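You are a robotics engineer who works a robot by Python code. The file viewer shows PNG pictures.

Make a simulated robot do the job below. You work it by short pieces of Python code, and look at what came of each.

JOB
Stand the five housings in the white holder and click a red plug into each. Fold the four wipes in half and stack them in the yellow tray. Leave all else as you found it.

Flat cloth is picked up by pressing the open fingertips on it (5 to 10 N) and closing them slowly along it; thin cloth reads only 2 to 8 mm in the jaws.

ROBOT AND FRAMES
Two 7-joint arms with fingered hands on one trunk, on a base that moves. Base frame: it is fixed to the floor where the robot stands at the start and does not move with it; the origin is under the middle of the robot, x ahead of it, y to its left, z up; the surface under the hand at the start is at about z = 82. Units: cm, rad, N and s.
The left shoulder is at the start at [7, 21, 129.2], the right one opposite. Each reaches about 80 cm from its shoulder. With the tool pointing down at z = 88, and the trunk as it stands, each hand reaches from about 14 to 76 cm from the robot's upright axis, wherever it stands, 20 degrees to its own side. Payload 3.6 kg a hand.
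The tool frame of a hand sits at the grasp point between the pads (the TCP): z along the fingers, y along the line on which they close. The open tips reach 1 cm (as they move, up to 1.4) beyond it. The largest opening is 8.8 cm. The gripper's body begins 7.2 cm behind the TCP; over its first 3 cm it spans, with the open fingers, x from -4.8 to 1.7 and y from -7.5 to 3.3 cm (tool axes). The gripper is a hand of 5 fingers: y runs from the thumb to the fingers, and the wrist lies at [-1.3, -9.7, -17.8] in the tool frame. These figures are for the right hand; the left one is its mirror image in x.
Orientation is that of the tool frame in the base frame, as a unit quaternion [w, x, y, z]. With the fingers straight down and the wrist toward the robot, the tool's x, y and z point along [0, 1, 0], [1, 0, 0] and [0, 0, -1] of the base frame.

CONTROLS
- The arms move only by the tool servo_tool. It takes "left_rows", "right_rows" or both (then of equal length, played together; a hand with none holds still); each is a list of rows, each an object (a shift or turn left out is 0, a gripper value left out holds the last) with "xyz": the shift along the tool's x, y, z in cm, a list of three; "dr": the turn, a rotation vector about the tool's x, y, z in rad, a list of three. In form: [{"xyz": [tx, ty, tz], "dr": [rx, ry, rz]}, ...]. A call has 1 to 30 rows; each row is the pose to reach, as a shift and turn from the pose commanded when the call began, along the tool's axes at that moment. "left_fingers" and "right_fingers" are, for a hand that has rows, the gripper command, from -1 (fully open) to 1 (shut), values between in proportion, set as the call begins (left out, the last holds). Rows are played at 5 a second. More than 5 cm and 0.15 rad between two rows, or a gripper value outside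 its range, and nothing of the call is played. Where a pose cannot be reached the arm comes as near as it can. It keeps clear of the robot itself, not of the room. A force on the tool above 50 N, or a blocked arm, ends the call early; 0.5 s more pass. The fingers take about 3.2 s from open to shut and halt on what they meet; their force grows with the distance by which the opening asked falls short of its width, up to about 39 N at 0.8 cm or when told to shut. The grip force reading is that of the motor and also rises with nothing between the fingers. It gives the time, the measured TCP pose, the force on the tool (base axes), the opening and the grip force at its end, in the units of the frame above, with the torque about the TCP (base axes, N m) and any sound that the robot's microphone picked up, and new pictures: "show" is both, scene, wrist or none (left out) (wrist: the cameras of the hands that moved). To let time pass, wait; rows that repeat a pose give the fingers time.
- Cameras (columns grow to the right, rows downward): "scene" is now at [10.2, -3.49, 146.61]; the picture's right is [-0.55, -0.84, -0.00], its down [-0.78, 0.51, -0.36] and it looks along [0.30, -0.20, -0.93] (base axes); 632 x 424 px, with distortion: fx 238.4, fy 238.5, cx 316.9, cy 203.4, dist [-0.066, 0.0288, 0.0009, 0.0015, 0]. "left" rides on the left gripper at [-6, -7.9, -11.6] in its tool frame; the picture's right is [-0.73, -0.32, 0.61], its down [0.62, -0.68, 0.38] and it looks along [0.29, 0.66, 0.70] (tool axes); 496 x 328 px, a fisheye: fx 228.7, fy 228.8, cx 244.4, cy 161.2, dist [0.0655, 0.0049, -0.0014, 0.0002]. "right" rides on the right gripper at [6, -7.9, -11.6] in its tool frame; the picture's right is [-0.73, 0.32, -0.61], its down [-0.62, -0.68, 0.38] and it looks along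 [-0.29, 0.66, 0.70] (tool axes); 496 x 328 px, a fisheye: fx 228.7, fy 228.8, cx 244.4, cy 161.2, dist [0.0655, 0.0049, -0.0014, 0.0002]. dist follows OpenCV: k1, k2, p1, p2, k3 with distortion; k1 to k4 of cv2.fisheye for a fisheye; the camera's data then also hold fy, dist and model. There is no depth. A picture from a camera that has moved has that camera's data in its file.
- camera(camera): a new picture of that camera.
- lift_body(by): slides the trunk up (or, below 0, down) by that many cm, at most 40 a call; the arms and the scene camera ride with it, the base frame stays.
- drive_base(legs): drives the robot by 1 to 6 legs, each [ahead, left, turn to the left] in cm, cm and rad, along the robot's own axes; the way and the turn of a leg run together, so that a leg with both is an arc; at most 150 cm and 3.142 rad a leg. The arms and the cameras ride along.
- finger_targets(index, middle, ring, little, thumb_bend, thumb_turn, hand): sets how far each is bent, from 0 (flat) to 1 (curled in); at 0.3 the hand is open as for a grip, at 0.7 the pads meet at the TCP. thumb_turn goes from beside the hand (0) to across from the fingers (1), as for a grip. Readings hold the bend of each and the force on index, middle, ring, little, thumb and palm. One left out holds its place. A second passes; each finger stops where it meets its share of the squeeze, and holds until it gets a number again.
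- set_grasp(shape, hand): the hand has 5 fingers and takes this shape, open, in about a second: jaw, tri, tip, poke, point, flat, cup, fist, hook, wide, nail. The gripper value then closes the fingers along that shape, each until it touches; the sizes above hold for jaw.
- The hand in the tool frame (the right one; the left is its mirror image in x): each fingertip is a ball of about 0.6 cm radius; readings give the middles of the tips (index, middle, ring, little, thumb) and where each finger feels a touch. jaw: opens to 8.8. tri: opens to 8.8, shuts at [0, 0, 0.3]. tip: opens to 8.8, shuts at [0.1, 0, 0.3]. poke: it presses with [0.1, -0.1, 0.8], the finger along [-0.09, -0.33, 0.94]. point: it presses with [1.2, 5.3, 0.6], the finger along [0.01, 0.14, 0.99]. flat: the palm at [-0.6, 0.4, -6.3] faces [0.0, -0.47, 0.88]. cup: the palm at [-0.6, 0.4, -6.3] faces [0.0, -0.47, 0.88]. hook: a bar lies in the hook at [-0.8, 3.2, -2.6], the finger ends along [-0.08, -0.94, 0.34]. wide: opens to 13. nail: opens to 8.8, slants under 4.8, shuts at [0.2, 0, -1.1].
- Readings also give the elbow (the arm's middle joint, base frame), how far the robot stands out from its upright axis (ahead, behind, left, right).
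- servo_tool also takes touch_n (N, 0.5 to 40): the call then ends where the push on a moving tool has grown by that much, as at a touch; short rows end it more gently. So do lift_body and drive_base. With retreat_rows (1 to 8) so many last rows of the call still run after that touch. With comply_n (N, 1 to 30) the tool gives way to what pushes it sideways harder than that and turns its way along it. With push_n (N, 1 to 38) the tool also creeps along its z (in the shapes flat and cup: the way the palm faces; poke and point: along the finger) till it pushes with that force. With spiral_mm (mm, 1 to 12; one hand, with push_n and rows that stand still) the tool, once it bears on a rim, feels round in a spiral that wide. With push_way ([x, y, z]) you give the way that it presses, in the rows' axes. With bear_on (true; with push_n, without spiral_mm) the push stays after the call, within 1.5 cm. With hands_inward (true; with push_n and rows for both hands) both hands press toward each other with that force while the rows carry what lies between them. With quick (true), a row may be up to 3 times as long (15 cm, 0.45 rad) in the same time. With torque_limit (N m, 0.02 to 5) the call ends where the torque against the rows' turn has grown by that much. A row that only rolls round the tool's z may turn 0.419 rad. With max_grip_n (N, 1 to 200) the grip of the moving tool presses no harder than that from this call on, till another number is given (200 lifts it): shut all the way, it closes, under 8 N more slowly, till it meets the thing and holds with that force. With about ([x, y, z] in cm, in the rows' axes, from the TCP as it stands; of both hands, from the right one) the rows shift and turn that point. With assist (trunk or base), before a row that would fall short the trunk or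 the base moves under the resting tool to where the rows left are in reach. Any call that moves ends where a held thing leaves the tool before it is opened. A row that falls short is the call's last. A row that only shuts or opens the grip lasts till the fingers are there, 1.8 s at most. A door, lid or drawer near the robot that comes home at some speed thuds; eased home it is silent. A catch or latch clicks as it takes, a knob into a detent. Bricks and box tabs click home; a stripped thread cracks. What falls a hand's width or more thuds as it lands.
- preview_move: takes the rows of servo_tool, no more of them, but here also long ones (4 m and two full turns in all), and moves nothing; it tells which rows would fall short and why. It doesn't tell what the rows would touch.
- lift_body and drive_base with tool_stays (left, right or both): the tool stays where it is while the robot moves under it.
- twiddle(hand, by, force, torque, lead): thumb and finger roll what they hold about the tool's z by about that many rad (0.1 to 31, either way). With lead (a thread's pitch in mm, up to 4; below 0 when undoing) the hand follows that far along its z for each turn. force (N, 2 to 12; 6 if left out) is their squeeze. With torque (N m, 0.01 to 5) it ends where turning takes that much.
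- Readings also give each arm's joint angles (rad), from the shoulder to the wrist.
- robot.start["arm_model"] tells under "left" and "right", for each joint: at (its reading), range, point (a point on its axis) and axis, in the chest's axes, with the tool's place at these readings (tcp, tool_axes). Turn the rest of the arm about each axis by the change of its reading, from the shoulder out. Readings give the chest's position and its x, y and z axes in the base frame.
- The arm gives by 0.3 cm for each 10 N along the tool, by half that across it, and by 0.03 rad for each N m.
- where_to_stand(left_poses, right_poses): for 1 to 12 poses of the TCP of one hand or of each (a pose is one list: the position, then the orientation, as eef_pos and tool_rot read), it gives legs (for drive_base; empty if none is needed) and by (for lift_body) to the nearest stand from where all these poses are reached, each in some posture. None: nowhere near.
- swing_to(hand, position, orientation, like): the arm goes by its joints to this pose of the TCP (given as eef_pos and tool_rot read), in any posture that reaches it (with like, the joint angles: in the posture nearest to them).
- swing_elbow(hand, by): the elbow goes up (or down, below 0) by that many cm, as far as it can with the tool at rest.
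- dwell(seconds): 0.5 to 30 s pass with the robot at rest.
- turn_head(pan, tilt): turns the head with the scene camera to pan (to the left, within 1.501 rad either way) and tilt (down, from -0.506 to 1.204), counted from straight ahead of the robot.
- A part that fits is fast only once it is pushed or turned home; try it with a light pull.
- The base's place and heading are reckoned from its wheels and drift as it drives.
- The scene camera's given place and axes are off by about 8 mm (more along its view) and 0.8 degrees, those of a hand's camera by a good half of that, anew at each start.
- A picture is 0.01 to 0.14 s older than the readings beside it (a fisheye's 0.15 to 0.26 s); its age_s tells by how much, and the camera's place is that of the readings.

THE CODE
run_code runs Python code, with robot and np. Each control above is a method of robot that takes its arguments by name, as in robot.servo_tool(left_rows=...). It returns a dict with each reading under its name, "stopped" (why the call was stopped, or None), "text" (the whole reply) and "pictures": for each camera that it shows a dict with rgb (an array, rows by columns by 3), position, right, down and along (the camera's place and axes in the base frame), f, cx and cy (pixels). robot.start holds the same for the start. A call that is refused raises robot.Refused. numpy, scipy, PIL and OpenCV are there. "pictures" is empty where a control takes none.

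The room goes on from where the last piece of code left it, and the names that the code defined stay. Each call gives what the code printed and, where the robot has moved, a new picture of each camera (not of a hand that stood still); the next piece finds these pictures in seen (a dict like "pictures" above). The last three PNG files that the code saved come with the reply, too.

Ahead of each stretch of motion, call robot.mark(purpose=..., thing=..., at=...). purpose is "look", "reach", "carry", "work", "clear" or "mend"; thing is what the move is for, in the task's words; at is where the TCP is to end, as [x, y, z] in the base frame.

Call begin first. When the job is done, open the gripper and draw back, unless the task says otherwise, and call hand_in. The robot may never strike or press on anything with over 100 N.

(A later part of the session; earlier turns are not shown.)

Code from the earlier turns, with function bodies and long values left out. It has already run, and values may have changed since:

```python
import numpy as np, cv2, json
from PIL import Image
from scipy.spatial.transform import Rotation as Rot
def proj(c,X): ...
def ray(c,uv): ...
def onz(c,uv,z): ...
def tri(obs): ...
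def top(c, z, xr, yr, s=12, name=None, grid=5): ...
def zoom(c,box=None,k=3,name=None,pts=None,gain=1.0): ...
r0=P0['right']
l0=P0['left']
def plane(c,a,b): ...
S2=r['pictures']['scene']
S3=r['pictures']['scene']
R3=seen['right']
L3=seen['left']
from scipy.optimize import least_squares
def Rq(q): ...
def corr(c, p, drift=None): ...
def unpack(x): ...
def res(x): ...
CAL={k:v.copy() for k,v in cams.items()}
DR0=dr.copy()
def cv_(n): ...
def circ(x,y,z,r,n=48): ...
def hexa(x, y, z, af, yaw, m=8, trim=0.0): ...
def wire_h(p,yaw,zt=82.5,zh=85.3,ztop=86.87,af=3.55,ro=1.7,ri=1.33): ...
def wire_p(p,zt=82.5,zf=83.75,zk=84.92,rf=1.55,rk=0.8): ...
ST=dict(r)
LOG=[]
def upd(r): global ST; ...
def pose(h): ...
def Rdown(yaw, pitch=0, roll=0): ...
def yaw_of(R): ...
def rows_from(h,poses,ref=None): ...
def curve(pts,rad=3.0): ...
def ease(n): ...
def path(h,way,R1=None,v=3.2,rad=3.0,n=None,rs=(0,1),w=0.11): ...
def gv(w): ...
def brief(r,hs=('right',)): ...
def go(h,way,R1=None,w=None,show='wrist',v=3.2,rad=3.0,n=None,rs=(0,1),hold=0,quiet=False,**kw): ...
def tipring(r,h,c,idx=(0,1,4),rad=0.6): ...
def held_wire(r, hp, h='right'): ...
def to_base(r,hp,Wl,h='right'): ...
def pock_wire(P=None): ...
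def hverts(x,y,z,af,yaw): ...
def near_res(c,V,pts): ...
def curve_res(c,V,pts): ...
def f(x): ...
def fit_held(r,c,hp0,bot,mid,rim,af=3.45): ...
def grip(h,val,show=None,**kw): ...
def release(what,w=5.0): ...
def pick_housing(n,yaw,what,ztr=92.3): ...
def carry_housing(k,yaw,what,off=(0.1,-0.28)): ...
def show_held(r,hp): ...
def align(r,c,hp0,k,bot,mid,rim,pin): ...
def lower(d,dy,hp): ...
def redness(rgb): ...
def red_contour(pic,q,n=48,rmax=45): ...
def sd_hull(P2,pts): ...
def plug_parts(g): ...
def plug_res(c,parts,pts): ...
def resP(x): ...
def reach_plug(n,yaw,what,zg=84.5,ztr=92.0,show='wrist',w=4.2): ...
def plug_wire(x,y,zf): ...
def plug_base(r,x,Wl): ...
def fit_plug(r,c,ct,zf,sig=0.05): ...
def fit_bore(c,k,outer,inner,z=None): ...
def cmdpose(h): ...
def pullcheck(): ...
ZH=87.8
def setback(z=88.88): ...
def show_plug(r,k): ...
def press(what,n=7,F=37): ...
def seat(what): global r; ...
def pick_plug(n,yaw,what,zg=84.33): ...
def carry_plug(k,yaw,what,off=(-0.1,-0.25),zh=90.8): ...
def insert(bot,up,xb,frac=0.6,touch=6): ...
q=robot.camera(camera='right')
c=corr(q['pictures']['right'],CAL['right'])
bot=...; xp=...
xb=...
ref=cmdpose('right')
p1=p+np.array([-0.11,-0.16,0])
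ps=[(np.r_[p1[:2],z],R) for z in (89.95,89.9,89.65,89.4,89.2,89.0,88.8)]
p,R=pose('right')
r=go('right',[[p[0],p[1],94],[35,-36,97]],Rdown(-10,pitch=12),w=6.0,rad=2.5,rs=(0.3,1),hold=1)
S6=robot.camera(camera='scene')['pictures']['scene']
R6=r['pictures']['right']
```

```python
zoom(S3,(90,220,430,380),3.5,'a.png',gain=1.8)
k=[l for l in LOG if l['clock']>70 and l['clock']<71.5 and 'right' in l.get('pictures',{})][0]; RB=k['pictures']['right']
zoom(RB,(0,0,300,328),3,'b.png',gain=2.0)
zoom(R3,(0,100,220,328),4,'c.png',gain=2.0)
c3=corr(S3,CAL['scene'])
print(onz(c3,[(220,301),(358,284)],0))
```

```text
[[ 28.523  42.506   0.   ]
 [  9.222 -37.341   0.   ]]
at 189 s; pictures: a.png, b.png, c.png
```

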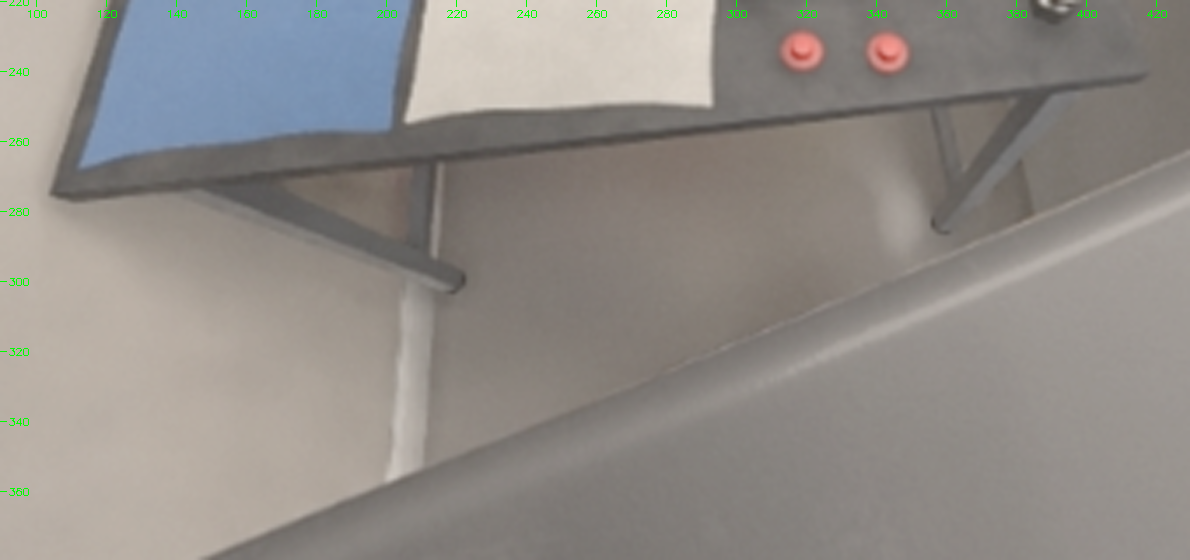

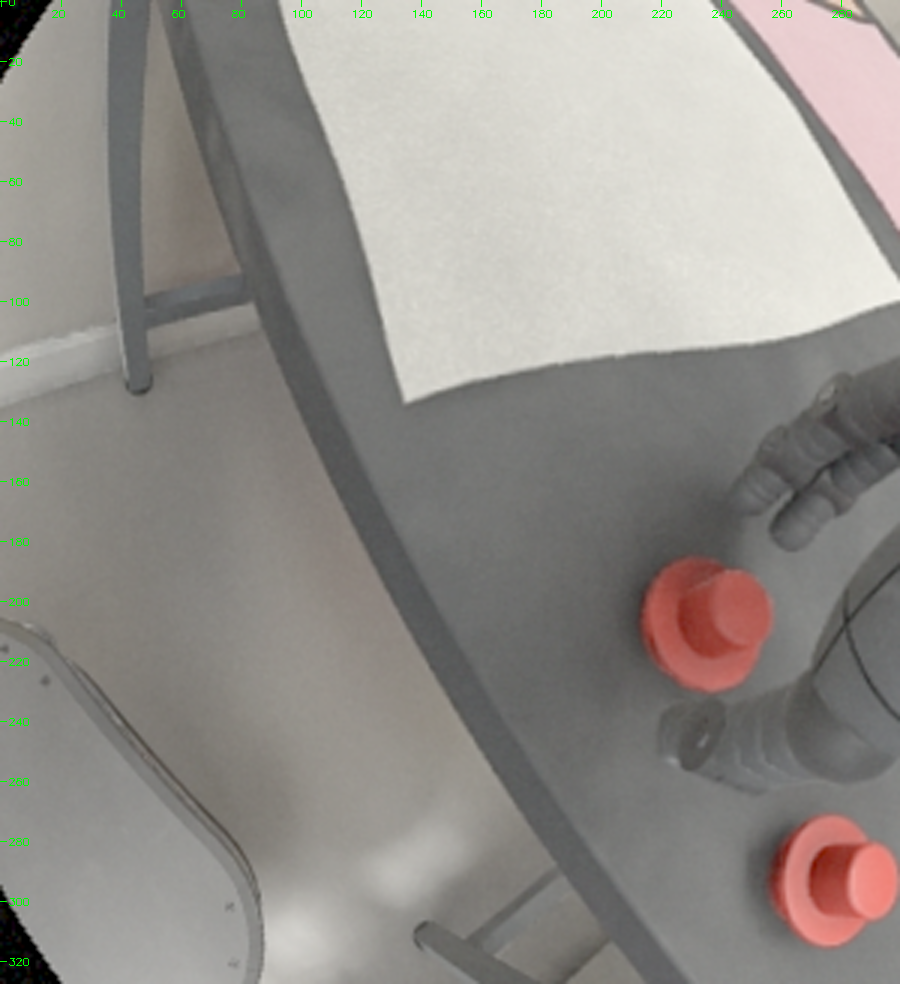

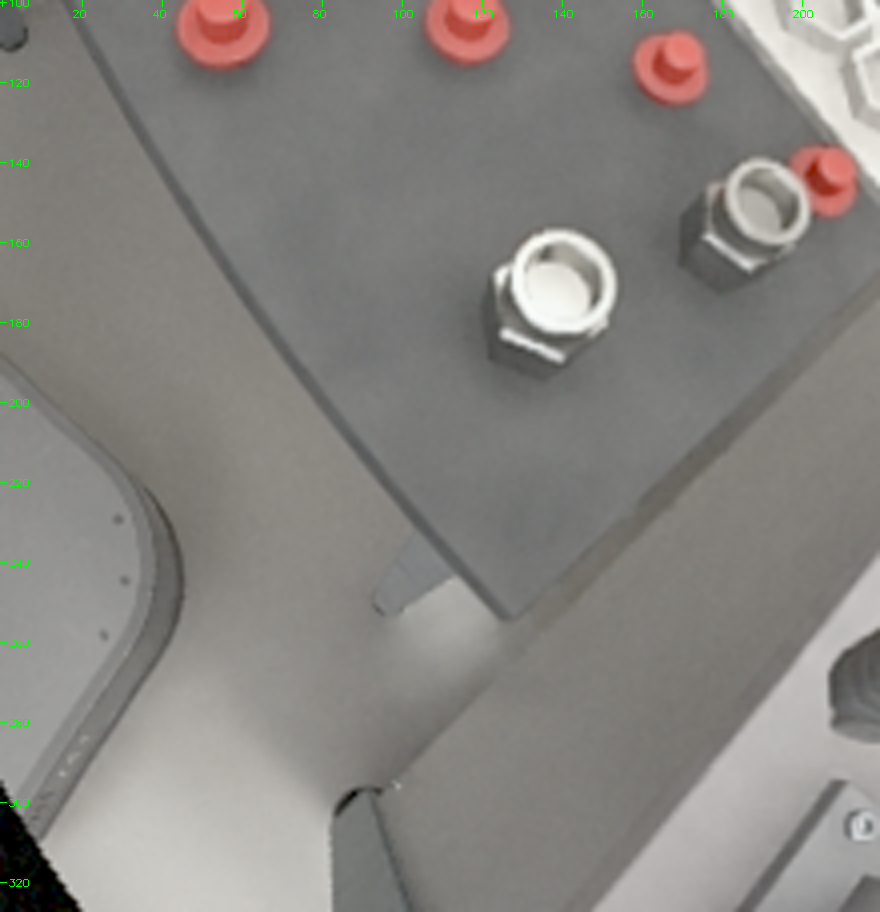

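```python
TH=np.radians(-13.8); eu=np.array([np.cos(TH),np.sin(TH)]); ev=np.array([-np.sin(TH),np.cos(TH)])
def uv(P): P=np.atleast_2d(P); return np.squeeze(np.stack([P[:,:2]@eu,P[:,:2]@ev]+([P[:,2]] if P.shape[1]>2 else []),1))
def xy(u_,v_): return u_*eu+v_*ev
cB=corr(RB,CAL['right']); cR3=corr(R3,CAL['right'])
print('skirting bottom S3',uv(onz(c3,[(212.7,305),(210.3,352),(216,268)],0)))
print('skirting bottom RB',uv(onz(cB,[(0,134),(38,122),(80,112)],0)))
print('skirting top RB z=7,8,9',[uv(onz(cB,[(0,116.5),(36,108)],z)) for z in (7,8,9)])
print('skirting top S3',[uv(onz(c3,[(204,302),(200.3,356)],z)) for z in (7,8,9)])
print('legs',uv(onz(cB,[(46,129),(140,311)],0)),uv(onz(cR3,[(96,250),(88,299)],0)))
print('table corners',uv(np.array([[26.3,46],[83.4,31.7]])),uv(onz(cR3,(127,254),82.4)))
for z in (15,20,25): print('base',z,onz(cB,[(0,205),(20,212),(50,245),(82,282),(87,310)],z)-[-19.16,-0.53,0],onz(cR3,[(0,188),(33,218),(45,245),(38,265),(10,308)],z)-[-19.16,-0.53,0])
cl=corr(l0,CAL['left'],DR0)
print('far skirting',uv(onz(cl,[(276,171),(350,128),(425,91)],0)), uv(onz(cl,(272,190),0)))
print('machine',uv(np.array([[4.4,-53.5],[-3.05,-51.9],[24,-63],[41.3,-62.2]])))
zoom(S3,(0,60,220,424),3,'a.png',gain=1.2)
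zoom(l0,None,2,'b.png')
```

```text
skirting bottom S3 [[15.782 52.229  0.   ]
 [-8.094 51.781  0.   ]
 [37.451 51.826  0.   ]]
skirting bottom RB [[-0.332 52.283  0.   ]
 [16.111 52.142  0.   ]
 [35.044 51.175  0.   ]]
skirting top RB z=7,8,9 [array([[ 1.929, 55.316,  7.   ],
       [16.491, 54.348,  7.   ]]), array([[ 2.016, 54.62 ,  8.   ],
       [16.414, 53.663,  8.   ]]), array([[ 2.104, 53.925,  9.   ],
       [16.338, 52.979,  9.   ]])]
skirting top S3 [array([[16.858, 54.532,  7.   ],
       [-9.23 , 54.055,  7.   ]]), array([[16.697, 54.108,  8.   ],
       [-9.205, 53.635,  8.   ]]), array([[16.536, 53.685,  9.   ],
       [-9.181, 53.216,  9.   ]])]
legs [[ 18.405  47.804   0.   ]
 [ 17.794 -33.775   0.   ]] [[ 17.734 -34.403   0.   ]
 [  0.39  -47.239   0.   ]]
table corners [[14.568 50.946]
 [73.431 50.679]] [ 14.528 -37.7    82.4  ]
base 15 [[ 18.624  21.576  15.   ]
 [ 22.447  15.908  15.   ]
 [ 23.372   2.256  15.   ]
 [ 22.783 -12.368  15.   ]
 [ 17.515 -19.198  15.   ]] [[ 22.029   7.008  15.   ]
 [ 22.147 -10.56   15.   ]
 [ 17.227 -20.273  15.   ]
 [  9.841 -22.401  15.   ]
 [ -8.892 -22.405  15.   ]]
base 20 [[ 19.141  19.739  20.   ]
 [ 22.728  14.421  20.   ]
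 [ 23.596   1.612  20.   ]
 [ 23.044 -12.11   20.   ]
 [ 18.101 -18.518  20.   ]] [[ 21.946   4.841  20.   ]
 [ 22.057 -11.835  20.   ]
 [ 17.387 -21.055  20.   ]
 [ 10.377 -23.075  20.   ]
 [ -7.405 -23.079  20.   ]]
base 25 [[ 19.658  17.903  25.   ]
 [ 23.009  12.935  25.   ]
 [ 23.82    0.968  25.   ]
 [ 23.304 -11.851  25.   ]
 [ 18.686 -17.838  25.   ]] [[ 21.863   2.673  25.   ]
 [ 21.968 -13.11   25.   ]
 [ 17.548 -21.837  25.   ]
 [ 10.912 -23.749  25.   ]
 [ -5.918 -23.753  25.   ]]
far skirting [[131.723  52.644   0.   ]
 [134.691  -4.571   0.   ]
 [132.057 -56.962   0.   ]] [119.47   58.926   0.   ]
machine [[ 17.035 -50.906]
 [  9.418 -51.129]
 [ 38.335 -55.457]
 [ 54.945 -50.553]]
at 189 s; pictures: a.png, b.png
```

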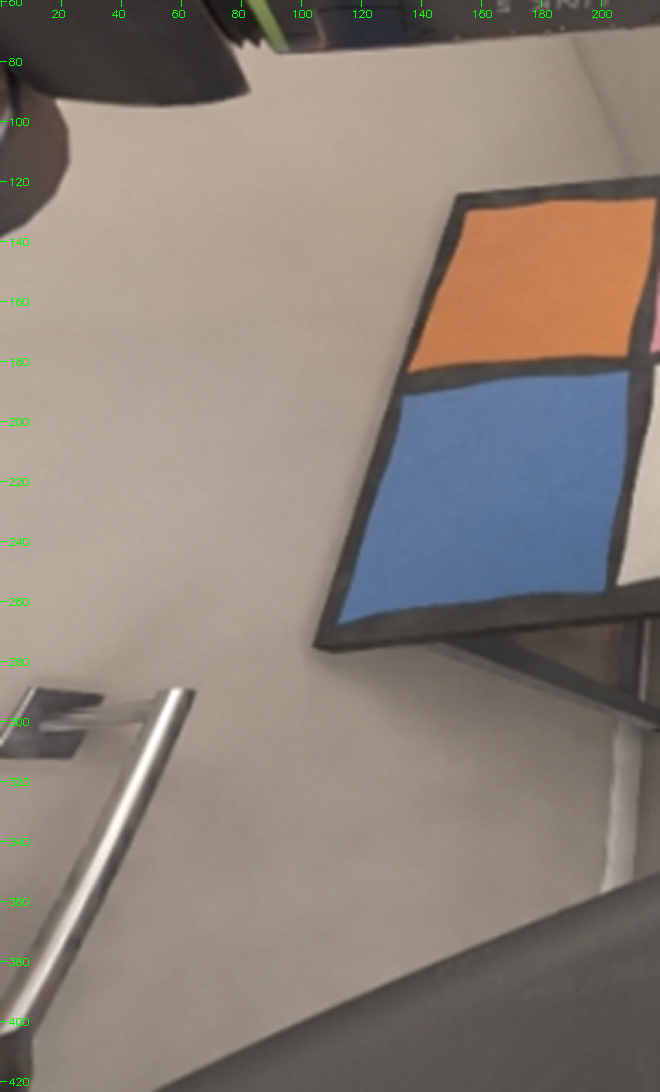

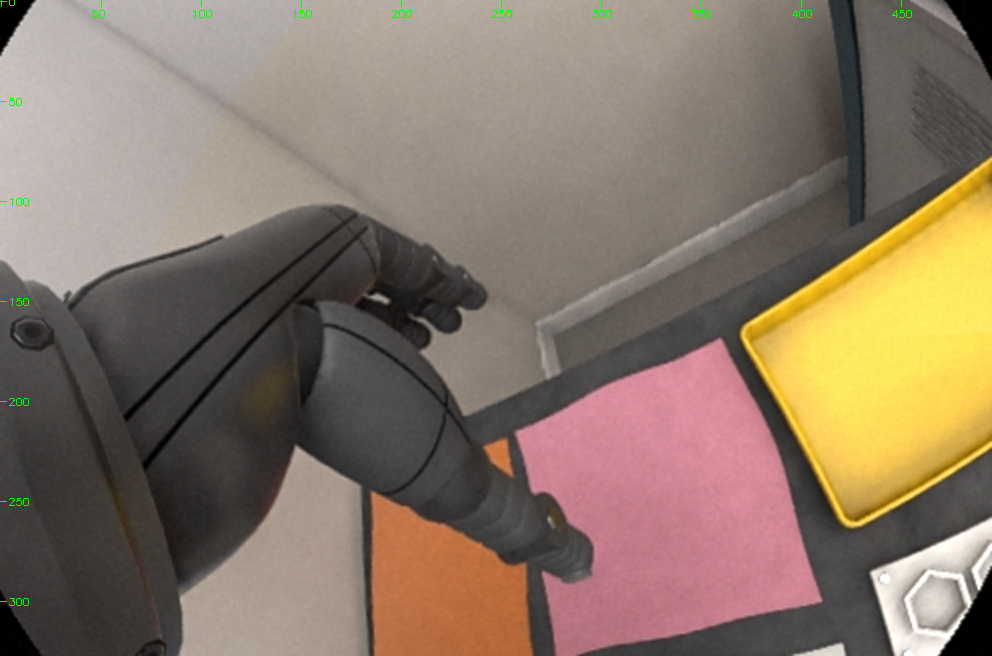

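```python
AM=robot.start['arm_model']
def fk(h,q):
    m=AM[h]; T=np.eye(4); pts=[]
    for i in range(7):
        a=np.array(m['axis'][i]); a/=np.linalg.norm(a); p=np.array(m['point'][i]); Rr=Rot.from_rotvec(a*(q[i]-m['at'][i])).as_matrix()
        pts.append(T[:3,:3]@p+T[:3,3]); Ti=np.eye(4); Ti[:3,:3]=Rr; Ti[:3,3]=p-Rr@p; T=T@Ti
    return T[:3,:3]@np.array(m['tcp'])+T[:3,3], T[:3,:3]@np.array(m['tool_axes']).T, np.array(pts)
def chest(b):  # b: x,y,heading(rad),dz
    Z=Rot.from_rotvec([0,0,b[2]]).as_matrix(); return np.array([b[0],b[1],129.15+(b[3] if len(b)>3 else 0)])+Z@np.array([0.3,0,0]),Z
def ik(h,b,p,R,q0,swivel=None,wq=0.3):
    c0,Z=chest(b); pl=Z.T@(p-c0); Rl=Z.T@R; rg=np.array(AM[h]['range']); lo=rg[:,0]+0.03; hi=rg[:,1]-0.03
    def f(q):
        t,Rt,P_=fk(h,q); o=[t-pl,20*Rot.from_matrix(Rt@Rl.T).as_rotvec(),wq*(q-q0)*0.1]
        if swivel is not None: o.append([0.05*(P_[3][2]+c0[2]-swivel)])
        return np.concatenate(o)
    s=least_squares(f,np.clip(q0,lo+1e-3,hi-1e-3),bounds=(lo,hi),max_nfev=60); t,Rt,P_=fk(h,s.x)
    return s.x,np.linalg.norm(s.fun[:6]),P_@Z.T+c0
bn=ST['robot x, y, heading']; c0,Z=chest(bn)
for h in ('left','right'):
    t,Rt,P_=fk(h,ST[h+'_joint angles']); print(h,Z@t+c0,ST[h+'_eef_pos'],Z@P_[3]+c0,ST[h+'_elbow'])
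# wall rail
def onv(c,px,v):
    d=ray(c,px)[0]; t=(v-c['position'][:2]@ev)/(d[:2]@ev); return c['position']+t*d
print('bracket',uv(onv(c3,(14,301),53)),'bar end',[uv(onv(c3,(58,290),v)) for v in (48,45,42)],[uv(onv(c3,(52,298),v)) for v in (48,45,42)])
# tray
cS6=corr(S6,CAL['scene']); cR6=corr(R6,CAL['right']); cr0=corr(r0,CAL['right'],DR0); cL3=corr(L3,CAL['left'])
ims=[top(c_,86.3,(40,68),(-54,-14),22,None,2) for c_ in (cr0,cL3)]
Image.fromarray(np.vstack(ims)).save('a.png')
ims=[top(c_,86.3,(40,68),(-54,-14),22,None,2) for c_ in (cR6,corr(S2,CAL['scene'],DR0))]
Image.fromarray(np.vstack(ims)).save('b.png')
```

```text
left [ 36.685  -9.708 114.324] [36.86, -9.67, 114.1] [ 17.018  18.212 138.838] [16.9, 18.4, 138.8]
right [ 34.889 -36.131  97.338] [34.98, -35.96, 97.0] [ -5.572 -34.142 101.936] [-5.7, -33.9, 101.9]
bracket [ 6.871 53.    98.133] bar end [array([ 8.396, 48.   , 96.099]), array([ 7.595, 45.   , 99.019]), array([  6.793,  42.   , 101.939])] [array([ 6.786, 48.   , 96.58 ]), array([ 6.075, 45.   , 99.473]), array([  5.364,  42.   , 102.366])]
at 189 s; pictures: a.png, b.png
```

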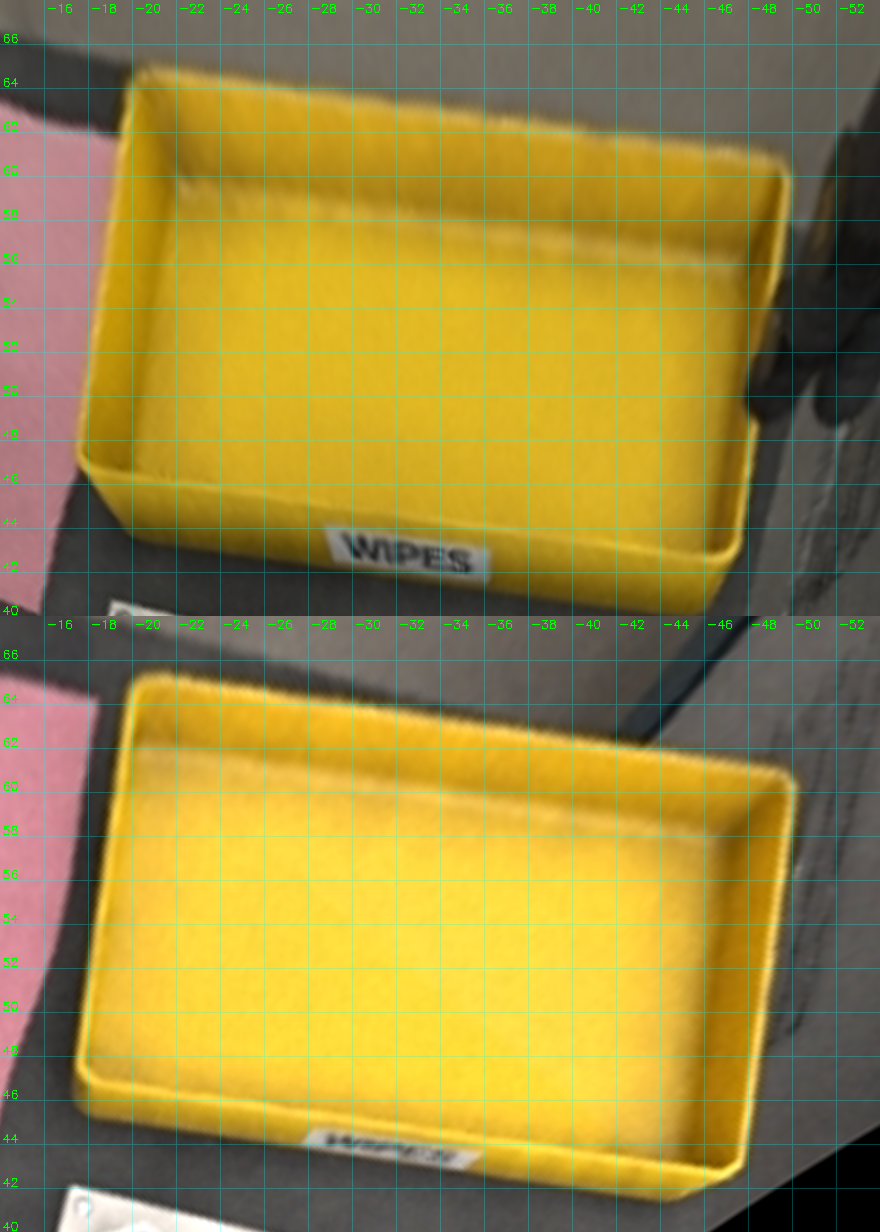

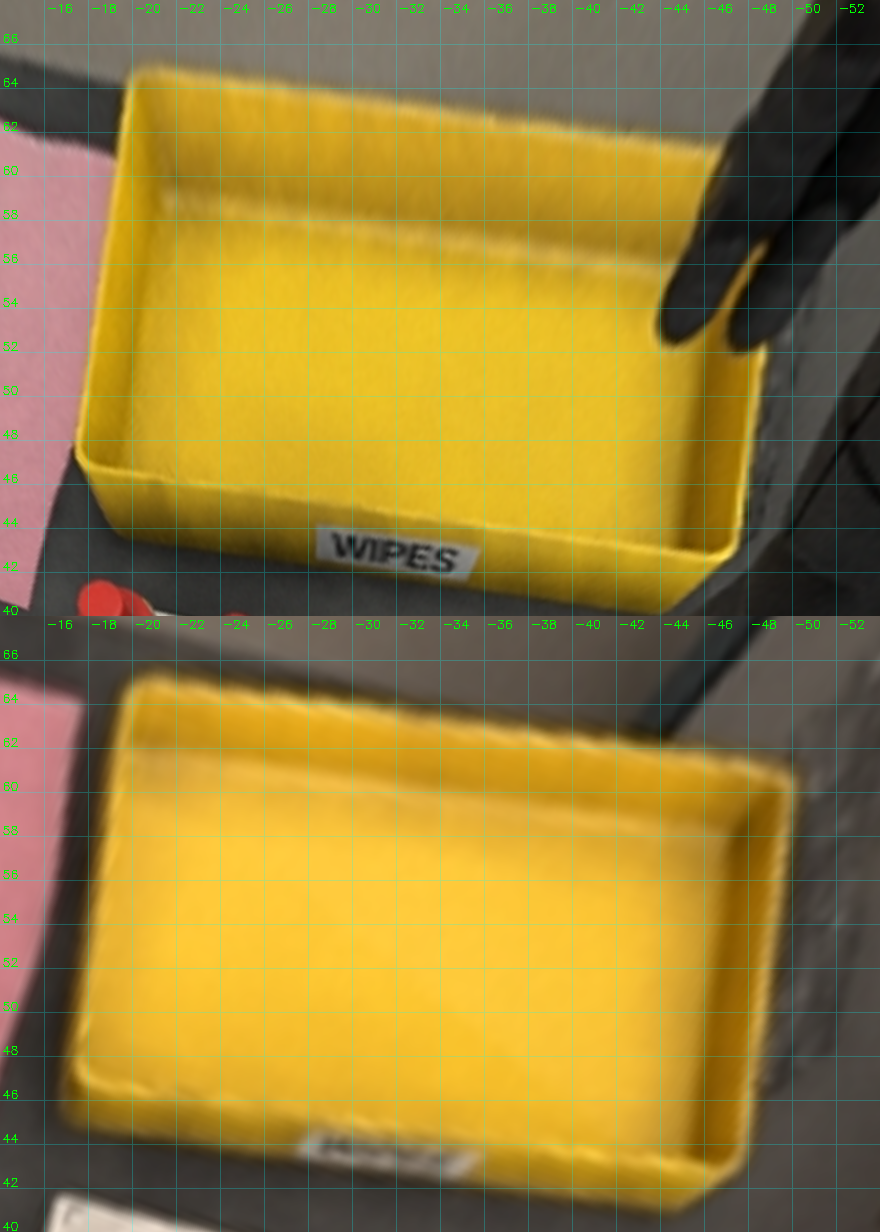

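```python
WP={'white':[(22.5,18.3),(46.3,11),(39.3,-12.7),(15.2,-5.3)],'blue':[(28,43.9),(52.2,38.1),(46.6,14),(22.3,19.7)],
    'pink':[(48.3,11.2),(72.7,5.4),(67,-18.6),(42.8,-12.8)],'orange':[(55.5,37.7),(79.5,30.7),(72.8,6.8),(48.6,13.8)]}
def wframe(C):
    C=np.array(C,float); c=C.mean(0); l=(C[0]+C[1]-C[2]-C[3])/2; yaw=np.degrees(np.arctan2(l[1],l[0]))-90; return c,yaw
def hdir(yaw): a=np.radians(yaw); return np.array([np.cos(a),np.sin(a)]),np.array([-np.sin(a),np.cos(a)])
TC=np.array([53.9,-33.75]); TY=-8.1
def pair(c,yaw,z,fw=0,half=8.8,pitch=0,dl=0,dr=0):
    f,l=hdir(yaw); c=np.array(c)+f*fw
    return {'left':(np.r_[c+l*half,z],Rdown(yaw+dl,pitch)),'right':(np.r_[c-l*half,z],Rdown(yaw+dr,pitch))}
QD={'right':np.array([0.2,0.5,-0.2,1.6,0.4,-1.1,0.2])}
QU=np.array(ST['left_joint angles'])
# left elbow-down seed by mirroring
pr,Rr_,_=fk('right',QD['right']); M=np.diag([1,-1,1.]); 
best=None
rng=np.random.default_rng(0)
for k in range(30):
    q0=np.array([0.2,0.5,0,1.6,0,0,0])+rng.uniform(-1,1,7)*[.1,.1,.5,.1,1,1.3,1]
    q,e,P_=ik('left',(0,0,0),M@pr+[0.3,0,129.15],M@Rr_@np.diag([-1,1,1.]),q0,swivel=104)
    if e<0.1: print(np.round(q,2),np.round(P_[3],1))
    if e<0.1 and best is None and abs(q[4])<1.5: best=q
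    if k>6 and best is not None: break
QD['left']=best
for n,C in WP.items(): c,y=wframe(C); print(n,c,y,uv(c))
```

```text
[ 0.22  0.56 -0.29  1.61  0.42 -1.08  0.28] [ 15.6  36.9 104. ]
[ 0.22  0.56 -0.28  1.61  0.42 -1.08  0.28] [ 15.6  36.8 104. ]
[ 0.22  0.56 -0.28  1.61  0.42 -1.08  0.28] [ 15.6  36.8 103.9]
[ 0.22  0.56 -0.28  1.61  0.42 -1.08  0.28] [ 15.6  36.9 104. ]
[ 0.22  0.56 -0.28  1.61  0.42 -1.08  0.28] [ 15.6  36.9 104. ]
[ 0.22  0.56 -0.28  1.61  0.42 -1.08  0.28] [ 15.6  36.8 104. ]
[ 0.22  0.56 -0.28  1.61  0.42 -1.08  0.28] [ 15.6  36.8 104. ]
[ 0.22  0.56 -0.28  1.61  0.42 -1.08  0.28] [ 15.6  36.8 104. ]
white [30.825  2.825] -16.821409890040826 [29.261 10.096]
blue [37.275 28.925] -13.167767608143137 [29.299 36.981]
pink [57.7 -3.7] -13.134022306396318 [56.917 10.17 ]
orange [64.1  22.25] -15.88205067575025 [56.942 36.898]
at 189 s; pictures: none, as the robot has not moved
```

```python
def clearance(h,b,P_,p,R):
    sh,el,wr=P_[1],P_[3],P_[5]
    S=[(sh+(el-sh)*t,8.0) for t in np.linspace(0,1,6)]+[(el+(wr-el)*t,r_) for t,r_ in ((0.25,6),(0.5,5),(0.75,5),(1,5.6))]
    out={}
    U=np.array([np.r_[uv(s_[None,:2]),s_[2],r_] for s_,r_ in S])
    out['wall']=np.min(53-U[:,1]-U[:,3])
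    out['rail']=np.min(np.sqrt(np.maximum(U[:,0]-8.5,0)**2+(U[:,1]-46)**2+(U[:,2]-98)**2)-U[:,3]-1.5)
    out['mach']=np.min(U[:,1]+49.5-U[:,3])
    out['tab']=np.min(np.sqrt(np.maximum(14.5-U[:,0],0)**2+np.maximum(U[:,2]-82.4,0)**2)-U[:,3])
    out['hous']=np.min(np.sqrt((U[:,0]-42)**2+np.maximum(np.abs(U[:,1]+21)-11,0)**2+np.maximum(U[:,2]-88,0)**2)-U[:,3]-2)
    return out
def bpose(u_,v_,phi,dz=0): q=xy(u_,v_); return (q[0],q[1],TH+np.radians(phi),dz)
def report(b,poses,fam={'left':'D','right':'D'},zs=(98,102,106,110,115)):
    for h,(p,R) in poses.items():
        row=[]; q0=QD[h] if fam[h]=='D' else QU
        for z in (zs if fam[h]=='D' else (120,126,132,138)):
            q,e,P_=ik(h,b,p,R,q0,swivel=z+(b[3] if len(b)>3 else 0))
            if e<0.15:
                cl=clearance(h,b,P_,p,R); k=min(cl,key=cl.get)
                row.append('z%.0f u%.0f v%.0f j2 %.2f j4 %.2f j6 %.2f %s %.1f'%(P_[3][2],*uv(P_[3][None,:2]),q[1],q[3],q[5],k,cl[k]))
            else: row.append('fail %.1f'%e)
        print('  ',h,' | '.join(dict.fromkeys(row)))
c,y=wframe(WP['white'])
for b in (tuple(bn)+(0,),bpose(-12,5,0),bpose(-8,8,0)):
    print('white',np.round(b,2)); report(b,pair(c,y,83.3),zs=(100,105,112)); print(' lifted'); report(b,pair(c,y,98,pitch=20),zs=(100,105,112))
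for b in (bpose(0,0,-15),bpose(0,-3,-15),bpose(1,3,-22),bpose(2,-4,-8)):
    print('tray',np.round(b,2)); report(b,pair(TC,TY,93,fw=6.5,pitch=20),zs=(102,108,114)); print(' low'); report(b,pair(TC,TY,85,fw=-2,pitch=15),zs=(102,108,114))
```

```text
white [-19.16  -0.53   0.     0.  ]
   left z100 u-9 v24 j2 0.18 j4 1.57 j6 -1.06 rail 12.9 | z105 u-6 v33 j2 0.51 j4 1.57 j6 -0.95 rail 5.2 | z112 u-1 v38 j2 0.64 j4 1.57 j6 -0.81 rail 6.8
   right z100 u3 v-24 j2 0.13 j4 1.64 j6 -1.38 tab 13.1 | z100 u3 v-24 j2 0.14 j4 1.64 j6 -1.38 tab 13.1
 lifted
   left z100 u-12 v26 j2 0.28 j4 2.04 j6 -1.08 rail 10.6 | z105 u-10 v35 j2 0.60 j4 2.04 j6 -1.01 rail 3.4 | z112 u-7 v41 j2 0.82 j4 2.04 j6 -0.96 wall 4.2
   right z100 u-9 v-14 j2 -0.28 j4 2.04 j6 -1.22 mach 17.9 | z101 u-11 v-12 j2 -0.37 j4 2.04 j6 -1.14 mach 17.9 | z101 u-11 v-12 j2 -0.37 j4 2.04 j6 -1.13 mach 17.9
white [-10.46   7.72  -0.24   0.  ]
   left z100 u-5 v36 j2 0.38 j4 1.97 j6 -1.15 rail 0.5 | z105 u3 v44 j2 0.69 j4 1.97 j6 -1.16 rail -2.2 | z112 u11 v46 j2 0.80 j4 1.97 j6 -1.13 wall -1.3
   right z100 u2 v-23 j2 0.31 j4 1.86 j6 -1.36 tab 13.1 | z101 u4 v-25 j2 0.38 j4 1.86 j6 -1.38 tab 13.1 | fail 0.2
 lifted
   left z100 u-8 v36 j2 0.36 j4 2.41 j6 -1.20 rail 0.9 | z105 u-1 v45 j2 0.72 j4 2.41 j6 -1.30 rail -2.4 | z112 u7 v49 j2 0.93 j4 2.41 j6 -1.38 wall -4.1
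   right z98 u-5 v-18 j2 0.12 j4 2.27 j6 -1.38 tab 17.3
white [-5.86  9.68 -0.24  0.  ]
   left z100 u-3 v39 j2 0.38 j4 2.05 j6 -1.19 rail -2.3 | z105 u7 v47 j2 0.69 j4 2.05 j6 -1.26 rail -2.5 | z112 u17 v48 j2 0.73 j4 2.05 j6 -1.27 wall -2.6
   right z100 u1 v-22 j2 0.38 j4 2.01 j6 -1.34 tab 13.1 | z101 u5 v-25 j2 0.48 j4 2.01 j6 -1.38 tab 13.1 | z102 u5 v-25 j2 0.50 j4 2.01 j6 -1.38 tab 13.0
 lifted
   left z100 u-7 v37 j2 0.32 j4 2.48 j6 -1.22 rail -0.6 | z103 u1 v45 j2 0.62 j4 2.48 j6 -1.38 rail -4.5 | z103 u1 v46 j2 0.63 j4 2.48 j6 -1.38 rail -4.4
   right z99 u-5 v-19 j2 0.25 j4 2.41 j6 -1.38 tab 17.4 | z99 u-5 v-19 j2 0.26 j4 2.42 j6 -1.38 tab 17.4
tray [ 0.   0.  -0.5  0. ]
   left z105 u28 v7 j2 -0.21 j4 1.14 j6 -1.02 hous 11.7 | z108 u34 v13 j2 0.09 j4 1.14 j6 -1.21 hous 12.8 | z114 u39 v15 j2 0.20 j4 1.14 j6 -1.25 hous 12.8
   right z109 u24 v-26 j2 -0.06 j4 0.86 j6 -0.65 hous 12.2 | z109 u24 v-26 j2 -0.04 j4 0.86 j6 -0.65 hous 12.3 | z114 u25 v-35 j2 0.30 j4 0.86 j6 -0.39 mach 6.5
 low
   left z102 u25 v11 j2 -0.09 j4 1.21 j6 -1.13 hous 4.2 | z108 u34 v15 j2 0.17 j4 1.21 j6 -1.32 hous 4.2 | z114 u39 v14 j2 0.15 j4 1.21 j6 -1.30 hous 4.2
   right z103 u17 v-26 j2 -0.01 j4 1.11 j6 -0.71 hous 4.6 | z108 u18 v-37 j2 0.42 j4 1.11 j6 -0.47 mach 4.6 | z114 u21 v-40 j2 0.50 j4 1.11 j6 -0.34 mach 1.7
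tray [-0.72 -2.91 -0.5   0.  ]
   left z104 u27 v6 j2 -0.16 j4 1.25 j6 -1.02 hous 11.3 | z108 u35 v14 j2 0.20 j4 1.25 j6 -1.23 hous 12.8 | z114 u39 v15 j2 0.30 j4 1.25 j6 -1.26 hous 12.8
   right z108 u24 v-28 j2 -0.10 j4 0.90 j6 -0.65 hous 12.1 | z108 u24 v-29 j2 -0.05 j4 0.89 j6 -0.63 hous 12.1 | z114 u25 v-37 j2 0.28 j4 0.89 j6 -0.42 mach 4.3
 low
   left z102 u26 v12 j2 0.08 j4 1.32 j6 -1.20 hous 4.2 | z108 u35 v15 j2 0.27 j4 1.32 j6 -1.32 hous 4.2 | z114 u39 v14 j2 0.25 j4 1.32 j6 -1.31 hous 4.2
   right z103 u17 v-28 j2 -0.03 j4 1.14 j6 -0.70 hous 4.6 | z108 u19 v-39 j2 0.39 j4 1.14 j6 -0.50 mach 2.2 | z114 u22 v-42 j2 0.46 j4 1.14 j6 -0.40 mach -0.4
tray [ 1.69  2.67 -0.62  0.  ]
   left z104 u29 v9 j2 -0.16 j4 1.24 j6 -1.09 hous 11.5 | z108 u37 v15 j2 0.20 j4 1.24 j6 -1.32 hous 12.8 | z114 u42 v16 j2 0.30 j4 1.24 j6 -1.35 hous 12.8
   right z112 u25 v-25 j2 -0.13 j4 0.60 j6 -0.57 hous 13.1 | z112 u25 v-25 j2 -0.12 j4 0.60 j6 -0.57 mach 13.1 | z114 u25 v-29 j2 0.08 j4 0.59 j6 -0.39 mach 12.4
 low
   left z102 u29 v14 j2 0.03 j4 1.28 j6 -1.26 hous 4.2 | z106 u35 v16 j2 0.20 j4 1.28 j6 -1.38 hous 4.2 | z106 u36 v16 j2 0.21 j4 1.28 j6 -1.38 hous 4.1
   right z105 u18 v-24 j2 -0.06 j4 0.95 j6 -0.68 hous 4.6 | z108 u17 v-33 j2 0.27 j4 0.95 j6 -0.45 hous 4.6 | z114 u20 v-36 j2 0.36 j4 0.95 j6 -0.24 hous 4.6
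tray [ 0.99 -4.36 -0.38  0.  ]
   left z104 u27 v6 j2 -0.22 j4 1.22 j6 -1.01 hous 11.3 | z108 u34 v13 j2 0.10 j4 1.22 j6 -1.22 hous 12.8 | z114 u39 v15 j2 0.18 j4 1.22 j6 -1.25 hous 12.8
   right z104 u24 v-28 j2 -0.01 j4 1.23 j6 -0.78 hous 10.6 | z108 u24 v-38 j2 0.39 j4 1.23 j6 -0.63 mach 3.2 | z114 u27 v-42 j2 0.55 j4 1.23 j6 -0.52 mach -0.9
 low
   left z102 u26 v12 j2 -0.00 j4 1.30 j6 -1.18 hous 4.2 | z108 u34 v15 j2 0.16 j4 1.30 j6 -1.31 hous 4.2 | z114 u39 v14 j2 0.13 j4 1.30 j6 -1.30 hous 4.2
   right z102 u17 v-36 j2 0.31 j4 1.39 j6 -0.68 hous 4.6 | z108 u20 v-43 j2 0.60 j4 1.39 j6 -0.57 mach -1.6 | z114 u24 v-45 j2 0.68 j4 1.39 j6 -0.52 mach -3.9
at 189 s; pictures: none, as the robot has not moved
```

```python
U_={'left':'U','right':'D'}
def only(d,h): return {h:d[h]}
c,y=wframe(WP['white']); b=tuple(bn)+(0,)
print('white U'); report(b,only(pair(c,y,83.3),'left'),U_); report(b,only(pair(c,y,98,pitch=20),'left'),U_)
b=bpose(0,0,-15); print('tray U'); report(b,only(pair(TC,TY,93,fw=6.5,pitch=20),'left'),U_); report(b,only(pair(TC,TY,85,fw=-2,pitch=15),'left'),U_)
for n,bs in (('blue',[bpose(-18,10,15),bpose(-14,5,25),bpose(-20,15,10)]),('orange',[bpose(0,8,14),bpose(0,12,14),bpose(0,5,22)]),('pink',[bpose(0,0,14),bpose(0,3,0)])):
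    c,y=wframe(WP[n])
    for b in bs:
        print(n,np.round(b,2),uv(np.array([b[:2]])),np.degrees(b[2]-TH)); d_=dict(dl=8,dr=8) if n!='pink' else {}
        report(b,pair(c,y,83.3,**d_),zs=(98,103,108)); report(b,only(pair(c,y,83.3,**d_),'left'),U_)
```

```text
white U
   left z120 u5 v37 j2 0.56 j4 1.57 j6 0.66 wall 7.9 | z124 u8 v35 j2 0.43 j4 1.57 j6 0.59 wall 10.3 | z124 u8 v34 j2 0.42 j4 1.57 j6 0.58 wall 10.6 | fail 0.2
   left fail 1.4 | fail 1.5
tray U
   left z120 u41 v13 j2 0.16 j4 1.14 j6 1.19 hous 12.8 | z126 u41 v9 j2 -0.00 j4 1.14 j6 1.03 hous 12.8 | z127 u41 v8 j2 -0.05 j4 1.14 j6 0.98 hous 12.8
   left z120 u40 v9 j2 0.01 j4 1.21 j6 1.18 hous 4.2 | z123 u40 v6 j2 -0.10 j4 1.21 j6 1.08 hous 4.2 | z123 u40 v6 j2 -0.10 j4 1.22 j6 1.08 hous 4.2
blue [-15.1   14.     0.02   0.  ] [-18.  10.] 14.999999999999998
   left z100 u-8 v36 j2 0.03 j4 1.51 j6 -1.08 rail -0.8 | z103 u-10 v47 j2 0.46 j4 1.51 j6 -0.97 rail -4.4 | z108 u-8 v53 j2 0.69 j4 1.51 j6 -0.85 wall -8.0
   right z101 u2 v2 j2 -0.21 j4 1.31 j6 -1.20 tab 13.1 | z103 u9 v-2 j2 -0.01 j4 1.31 j6 -1.30 tab 13.1 | z108 u16 v-3 j2 0.10 j4 1.31 j6 -1.30 tab 13.1
   left z120 u0 v57 j2 0.76 j4 1.51 j6 0.59 wall -11.6 | z124 u4 v55 j2 0.62 j4 1.51 j6 0.50 wall -9.7 | z124 u4 v55 j2 0.61 j4 1.51 j6 0.50 wall -9.5 | z125 u4 v54 j2 0.60 j4 1.51 j6 0.50 wall -9.4
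blue [-12.4   8.2   0.2   0. ] [-14.   5.] 25.0
   left z100 u-7 v32 j2 0.02 j4 1.42 j6 -1.08 rail -0.1 | z103 u-10 v42 j2 0.39 j4 1.42 j6 -0.95 rail -3.1 | z108 u-9 v48 j2 0.62 j4 1.42 j6 -0.80 wall -3.3
   right z101 u7 v-1 j2 -0.18 j4 1.39 j6 -1.31 tab 11.9 | z101 u11 v-2 j2 -0.05 j4 1.39 j6 -1.38 tab 11.2
   left z120 u-2 v53 j2 0.66 j4 1.42 j6 0.47 wall -7.7 | z124 u2 v51 j2 0.51 j4 1.42 j6 0.37 wall -6.0 | z124 u3 v51 j2 0.51 j4 1.42 j6 0.37 wall -5.9 | z125 u3 v51 j2 0.51 j4 1.42 j6 0.37 wall -5.8
blue [-15.84  19.34  -0.07   0.  ] [-20.  15.] 10.0
   left z99 u-9 v39 j2 0.02 j4 1.56 j6 -1.08 rail -2.6 | z103 u-9 v52 j2 0.48 j4 1.56 j6 -1.01 wall -6.6 | z108 u-7 v57 j2 0.70 j4 1.56 j6 -0.91 wall -12.1
   right z101 u-1 v5 j2 -0.19 j4 1.34 j6 -1.16 tab 13.1 | z103 u6 v-0 j2 0.04 j4 1.34 j6 -1.25 tab 13.1 | z108 u13 v-2 j2 0.15 j4 1.34 j6 -1.24 tab 13.1
   left z120 u2 v60 j2 0.75 j4 1.56 j6 0.69 wall -14.7 | z125 u6 v57 j2 0.59 j4 1.56 j6 0.60 wall -11.9 | z125 u7 v57 j2 0.57 j4 1.56 j6 0.59 wall -11.6 | z125 u7 v56 j2 0.56 j4 1.56 j6 0.59 wall -11.3
orange [1.91 7.77 0.   0.  ] [-0.  8.] 14.0
   left z105 u20 v37 j2 0.05 j4 0.95 j6 -0.90 wall 1.5 | z105 u20 v37 j2 0.06 j4 0.95 j6 -0.90 wall 1.5 | z108 u19 v44 j2 0.38 j4 0.94 j6 -0.77 wall 0.5
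   right z108 u27 v5 j2 -0.35 j4 0.74 j6 -0.98 tab 13.1 | z108 u29 v4 j2 -0.27 j4 0.74 j6 -1.01 tab 13.1
   left z120 u25 v48 j2 0.46 j4 0.94 j6 0.29 wall -3.0 | z122 u27 v46 j2 0.35 j4 0.95 j6 0.15 wall -1.1 | z122 u27 v46 j2 0.36 j4 0.95 j6 0.15 wall -1.1
orange [ 2.86 11.65  0.    0.  ] [-0. 12.] 14.0
   left z104 u19 v39 j2 0.01 j4 1.03 j6 -0.93 wall 1.5 | z104 u19 v39 j2 0.02 j4 1.03 j6 -0.92 wall 1.5 | z108 u19 v48 j2 0.38 j4 1.03 j6 -0.79 wall -3.4
   right z105 u26 v6 j2 -0.26 j4 0.99 j6 -1.04 tab 13.1 | z105 u26 v6 j2 -0.26 j4 0.98 j6 -1.04 tab 13.1 | z108 u33 v1 j2 0.01 j4 0.98 j6 -1.11 tab 13.1
   left z120 u26 v51 j2 0.43 j4 1.03 j6 0.38 wall -6.2 | z123 u28 v49 j2 0.31 j4 1.03 j6 0.23 wall -3.8 | z123 u28 v49 j2 0.31 j4 1.03 j6 0.23 wall -3.9 | z123 u28 v49 j2 0.31 j4 1.03 j6 0.24 wall -3.9
orange [1.19 4.86 0.14 0.  ] [0. 5.] 22.0
   left z110 u21 v36 j2 -0.01 j4 0.53 j6 -0.73 wall 1.5 | z110 u21 v36 j2 -0.01 j4 0.52 j6 -0.73 wall 1.5 | z111 u22 v36 j2 -0.01 j4 0.51 j6 -0.72 wall 1.5
   right z107 u28 v4 j2 -0.28 j4 0.82 j6 -1.03 tab 13.1 | z108 u32 v2 j2 -0.11 j4 0.82 j6 -1.10 tab 13.1
   left fail 0.2 | fail 0.3 | fail 0.4
pink [0. 0. 0. 0.] [0. 0.] 14.0
   left z103 u18 v22 j2 -0.12 j4 1.15 j6 -0.96 tab 12.5 | z103 u18 v24 j2 -0.04 j4 1.15 j6 -0.96 tab 12.7 | z108 u22 v33 j2 0.26 j4 1.15 j6 -0.87 rail 11.7
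   right z100 u21 v-14 j2 -0.06 j4 1.44 j6 -1.12 hous 7.5 | z103 u28 v-22 j2 0.29 j4 1.44 j6 -1.19 hous 7.3 | z108 u33 v-25 j2 0.46 j4 1.44 j6 -1.17 hous 8.4
   left z120 u29 v33 j2 0.21 j4 1.15 j6 0.56 wall 11.7 | z123 u31 v30 j2 0.07 j4 1.15 j6 0.42 tab 13.1
pink [ 0.72  2.91 -0.24  0.  ] [-0.  3.] 0.0
   left z100 u18 v23 j2 -0.02 j4 1.43 j6 -1.05 tab 9.9 | z103 u21 v33 j2 0.34 j4 1.43 j6 -1.04 rail 9.2 | z108 u25 v38 j2 0.54 j4 1.43 j6 -0.97 wall 7.2
   right z102 u21 v-12 j2 -0.16 j4 1.23 j6 -1.04 hous 8.1 | z103 u23 v-16 j2 0.01 j4 1.23 j6 -1.08 hous 7.8 | z108 u29 v-22 j2 0.22 j4 1.23 j6 -1.06 hous 8.5
   left z120 u33 v38 j2 0.53 j4 1.43 j6 0.74 wall 7.4 | z125 u36 v33 j2 0.34 j4 1.43 j6 0.60 wall 12.0
at 189 s; pictures: none, as the robot has not moved
```

```python
c,y=wframe(WP['white'])
for b in (bpose(-18.5,-5.1,13.8,8),bpose(-16,2,5,8),bpose(-14,2,0,10)):
    print('white',np.round(b,2)); report(b,pair(c,y,83.3),zs=(100,105,110)); print(' lifted'); report(b,pair(c,y,98,pitch=15),zs=(100,105,110))
c,y=wframe(WP['pink'])
for b in (bpose(1,2,-8),bpose(1,0,-10)):
    print('B',np.round(b,2)); print(' pink'); report(b,pair(c,y,83.3),zs=(102,106,110)); print(' pink up'); report(b,pair(c,y,97,pitch=15),zs=(102,106,110))
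    print(' tray'); report(b,pair(TC,TY,93,fw=6.5,pitch=15),zs=(102,106,110)); print(' low'); report(b,pair(TC,TY,85,fw=-2,pitch=15),zs=(102,106,110))
```

```text
white [-19.18  -0.54   0.     8.  ]
   left z108 u-8 v23 j2 0.15 j4 1.27 j6 -0.78 tab 13.1 | z113 u-4 v32 j2 0.45 j4 1.27 j6 -0.68 rail 11.2 | z118 u0 v34 j2 0.51 j4 1.27 j6 -0.59 wall 10.8
   right z108 u3 v-23 j2 0.12 j4 1.34 j6 -1.15 tab 13.1 | z113 u12 v-25 j2 0.29 j4 1.34 j6 -1.22 tab 13.1 | z118 u17 v-23 j2 0.27 j4 1.34 j6 -1.18 tab 13.1
 lifted
   left z108 u-13 v26 j2 0.30 j4 1.84 j6 -0.93 rail 12.6 | z113 u-10 v35 j2 0.60 j4 1.84 j6 -0.87 rail 9.1 | z118 u-6 v39 j2 0.74 j4 1.84 j6 -0.84 wall 6.0
   right z107 u-1 v-23 j2 0.10 j4 1.85 j6 -1.38 mach 17.9
white [-15.06   5.76  -0.15   8.  ]
   left z108 u-6 v32 j2 0.32 j4 1.51 j6 -0.85 rail 7.4 | z113 u1 v39 j2 0.57 j4 1.51 j6 -0.83 wall 6.0 | z118 u7 v40 j2 0.61 j4 1.51 j6 -0.81 wall 4.6
   right z108 u2 v-22 j2 0.22 j4 1.46 j6 -1.12 tab 13.1 | z113 u11 v-25 j2 0.36 j4 1.46 j6 -1.18 tab 13.1 | z118 u16 v-23 j2 0.32 j4 1.46 j6 -1.16 tab 13.1
 lifted
   left z108 u-10 v34 j2 0.37 j4 2.04 j6 -1.01 rail 6.3 | z113 u-5 v42 j2 0.68 j4 2.04 j6 -1.04 wall 3.2 | z118 u0 v45 j2 0.81 j4 2.04 j6 -1.07 wall -0.1
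   right z108 u-1 v-24 j2 0.27 j4 1.97 j6 -1.38 mach 17.9 | z108 u-0 v-24 j2 0.27 j4 1.97 j6 -1.38 mach 17.8
white [-13.12   5.28  -0.24  10.  ]
   left z110 u-5 v33 j2 0.37 j4 1.55 j6 -0.79 rail 8.2 | z115 u3 v40 j2 0.65 j4 1.55 j6 -0.81 wall 5.3 | z120 u10 v41 j2 0.69 j4 1.55 j6 -0.83 wall 4.4
   right z110 u2 v-22 j2 0.17 j4 1.37 j6 -1.07 tab 13.1 | z115 u11 v-24 j2 0.26 j4 1.37 j6 -1.14 tab 13.1 | z120 u17 v-22 j2 0.18 j4 1.37 j6 -1.11 tab 13.1
 lifted
   left z110 u-11 v32 j2 0.33 j4 2.09 j6 -0.92 rail 8.6 | z115 u-4 v42 j2 0.73 j4 2.09 j6 -1.00 wall 2.9 | z120 u2 v46 j2 0.90 j4 2.09 j6 -1.07 wall -0.6
   right z110 u-12 v-11 j2 -0.23 j4 1.90 j6 -0.94 mach 22.7 | z112 u-13 v-7 j2 -0.37 j4 1.90 j6 -0.83 mach 22.7
B [ 1.45  1.7  -0.38  0.  ]
 pink
   left z102 u21 v33 j2 0.44 j4 1.60 j6 -1.07 rail 8.9 | z106 u24 v38 j2 0.66 j4 1.60 j6 -1.02 wall 7.5 | z110 u27 v40 j2 0.78 j4 1.60 j6 -0.97 wall 5.2
   right z104 u21 v-12 j2 -0.27 j4 1.07 j6 -1.00 hous 8.4 | z106 u25 v-19 j2 -0.04 j4 1.07 j6 -1.04 hous 8.3 | z110 u29 v-21 j2 0.03 j4 1.07 j6 -0.99 hous 9.0
 pink up
   left z102 u19 v34 j2 0.47 j4 2.03 j6 -1.22 rail 6.9 | z106 u22 v39 j2 0.70 j4 2.03 j6 -1.21 wall 5.6 | z110 u24 v42 j2 0.86 j4 2.03 j6 -1.19 wall 2.6
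   right z102 u19 v-13 j2 -0.23 j4 1.58 j6 -1.18 tab 11.9 | z106 u25 v-22 j2 0.08 j4 1.58 j6 -1.29 hous 14.6 | z110 u28 v-25 j2 0.17 j4 1.58 j6 -1.30 hous 15.8
 tray
   left z109 u29 v8 j2 -0.35 j4 0.88 j6 -1.02 hous 13.8 | z109 u29 v8 j2 -0.35 j4 0.87 j6 -1.02 hous 13.8 | z110 u32 v11 j2 -0.19 j4 0.87 j6 -1.12 hous 14.4
   right z106 u25 v-24 j2 0.05 j4 1.06 j6 -0.86 hous 12.2 | z107 u25 v-25 j2 0.07 j4 1.06 j6 -0.85 hous 12.2 | z110 u25 v-33 j2 0.42 j4 1.06 j6 -0.66 mach 8.2
 low
   left z104 u23 v9 j2 -0.31 j4 1.00 j6 -1.03 hous 4.2 | z106 u29 v13 j2 -0.11 j4 1.00 j6 -1.20 hous 4.2 | z110 u34 v14 j2 -0.06 j4 1.00 j6 -1.25 hous 4.2
   right z102 u16 v-29 j2 0.26 j4 1.28 j6 -0.70 hous 4.6 | z106 u17 v-36 j2 0.54 j4 1.28 j6 -0.53 hous 4.6 | z110 u19 v-39 j2 0.68 j4 1.28 j6 -0.43 mach 2.4
B [ 0.97 -0.24 -0.42  0.  ]
 pink
   left z102 u20 v32 j2 0.47 j4 1.63 j6 -1.05 rail 9.5 | z106 u23 v36 j2 0.70 j4 1.63 j6 -1.00 wall 8.6 | z110 u26 v39 j2 0.84 j4 1.63 j6 -0.94 wall 6.2
   right z105 u21 v-13 j2 -0.33 j4 0.96 j6 -0.96 hous 8.6 | z106 u24 v-17 j2 -0.19 j4 0.96 j6 -1.01 hous 8.4 | z110 u28 v-20 j2 -0.08 j4 0.96 j6 -0.98 hous 9.1
 pink up
   left z102 u18 v33 j2 0.49 j4 2.06 j6 -1.20 rail 7.5 | z106 u20 v38 j2 0.72 j4 2.06 j6 -1.17 rail 6.9 | z110 u23 v41 j2 0.90 j4 2.06 j6 -1.14 wall 3.8
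   right z103 u19 v-14 j2 -0.29 j4 1.50 j6 -1.16 tab 12.7 | z106 u25 v-22 j2 -0.03 j4 1.50 j6 -1.27 hous 15.0 | z110 u28 v-25 j2 0.07 j4 1.50 j6 -1.29 hous 15.9
 tray
   left z107 u29 v7 j2 -0.28 j4 1.04 j6 -1.05 hous 13.2 | z107 u29 v7 j2 -0.27 j4 1.04 j6 -1.06 hous 13.2 | z110 u35 v13 j2 -0.00 j4 1.04 j6 -1.21 hous 14.4
   right z107 u25 v-26 j2 0.00 j4 1.04 j6 -0.83 hous 12.4 | z107 u25 v-26 j2 0.02 j4 1.04 j6 -0.83 hous 12.4 | z110 u25 v-34 j2 0.34 j4 1.04 j6 -0.67 mach 7.4
 low
   left z102 u23 v9 j2 -0.22 j4 1.14 j6 -1.05 hous 4.2 | z106 u31 v14 j2 0.03 j4 1.14 j6 -1.26 hous 4.2 | z110 u35 v15 j2 0.07 j4 1.14 j6 -1.29 hous 4.2
   right z102 u16 v-30 j2 0.21 j4 1.27 j6 -0.69 hous 4.6 | z106 u17 v-37 j2 0.49 j4 1.27 j6 -0.54 mach 4.4 | z110 u20 v-40 j2 0.62 j4 1.27 j6 -0.46 mach 1.1
at 189 s; pictures: none, as the robot has not moved
```

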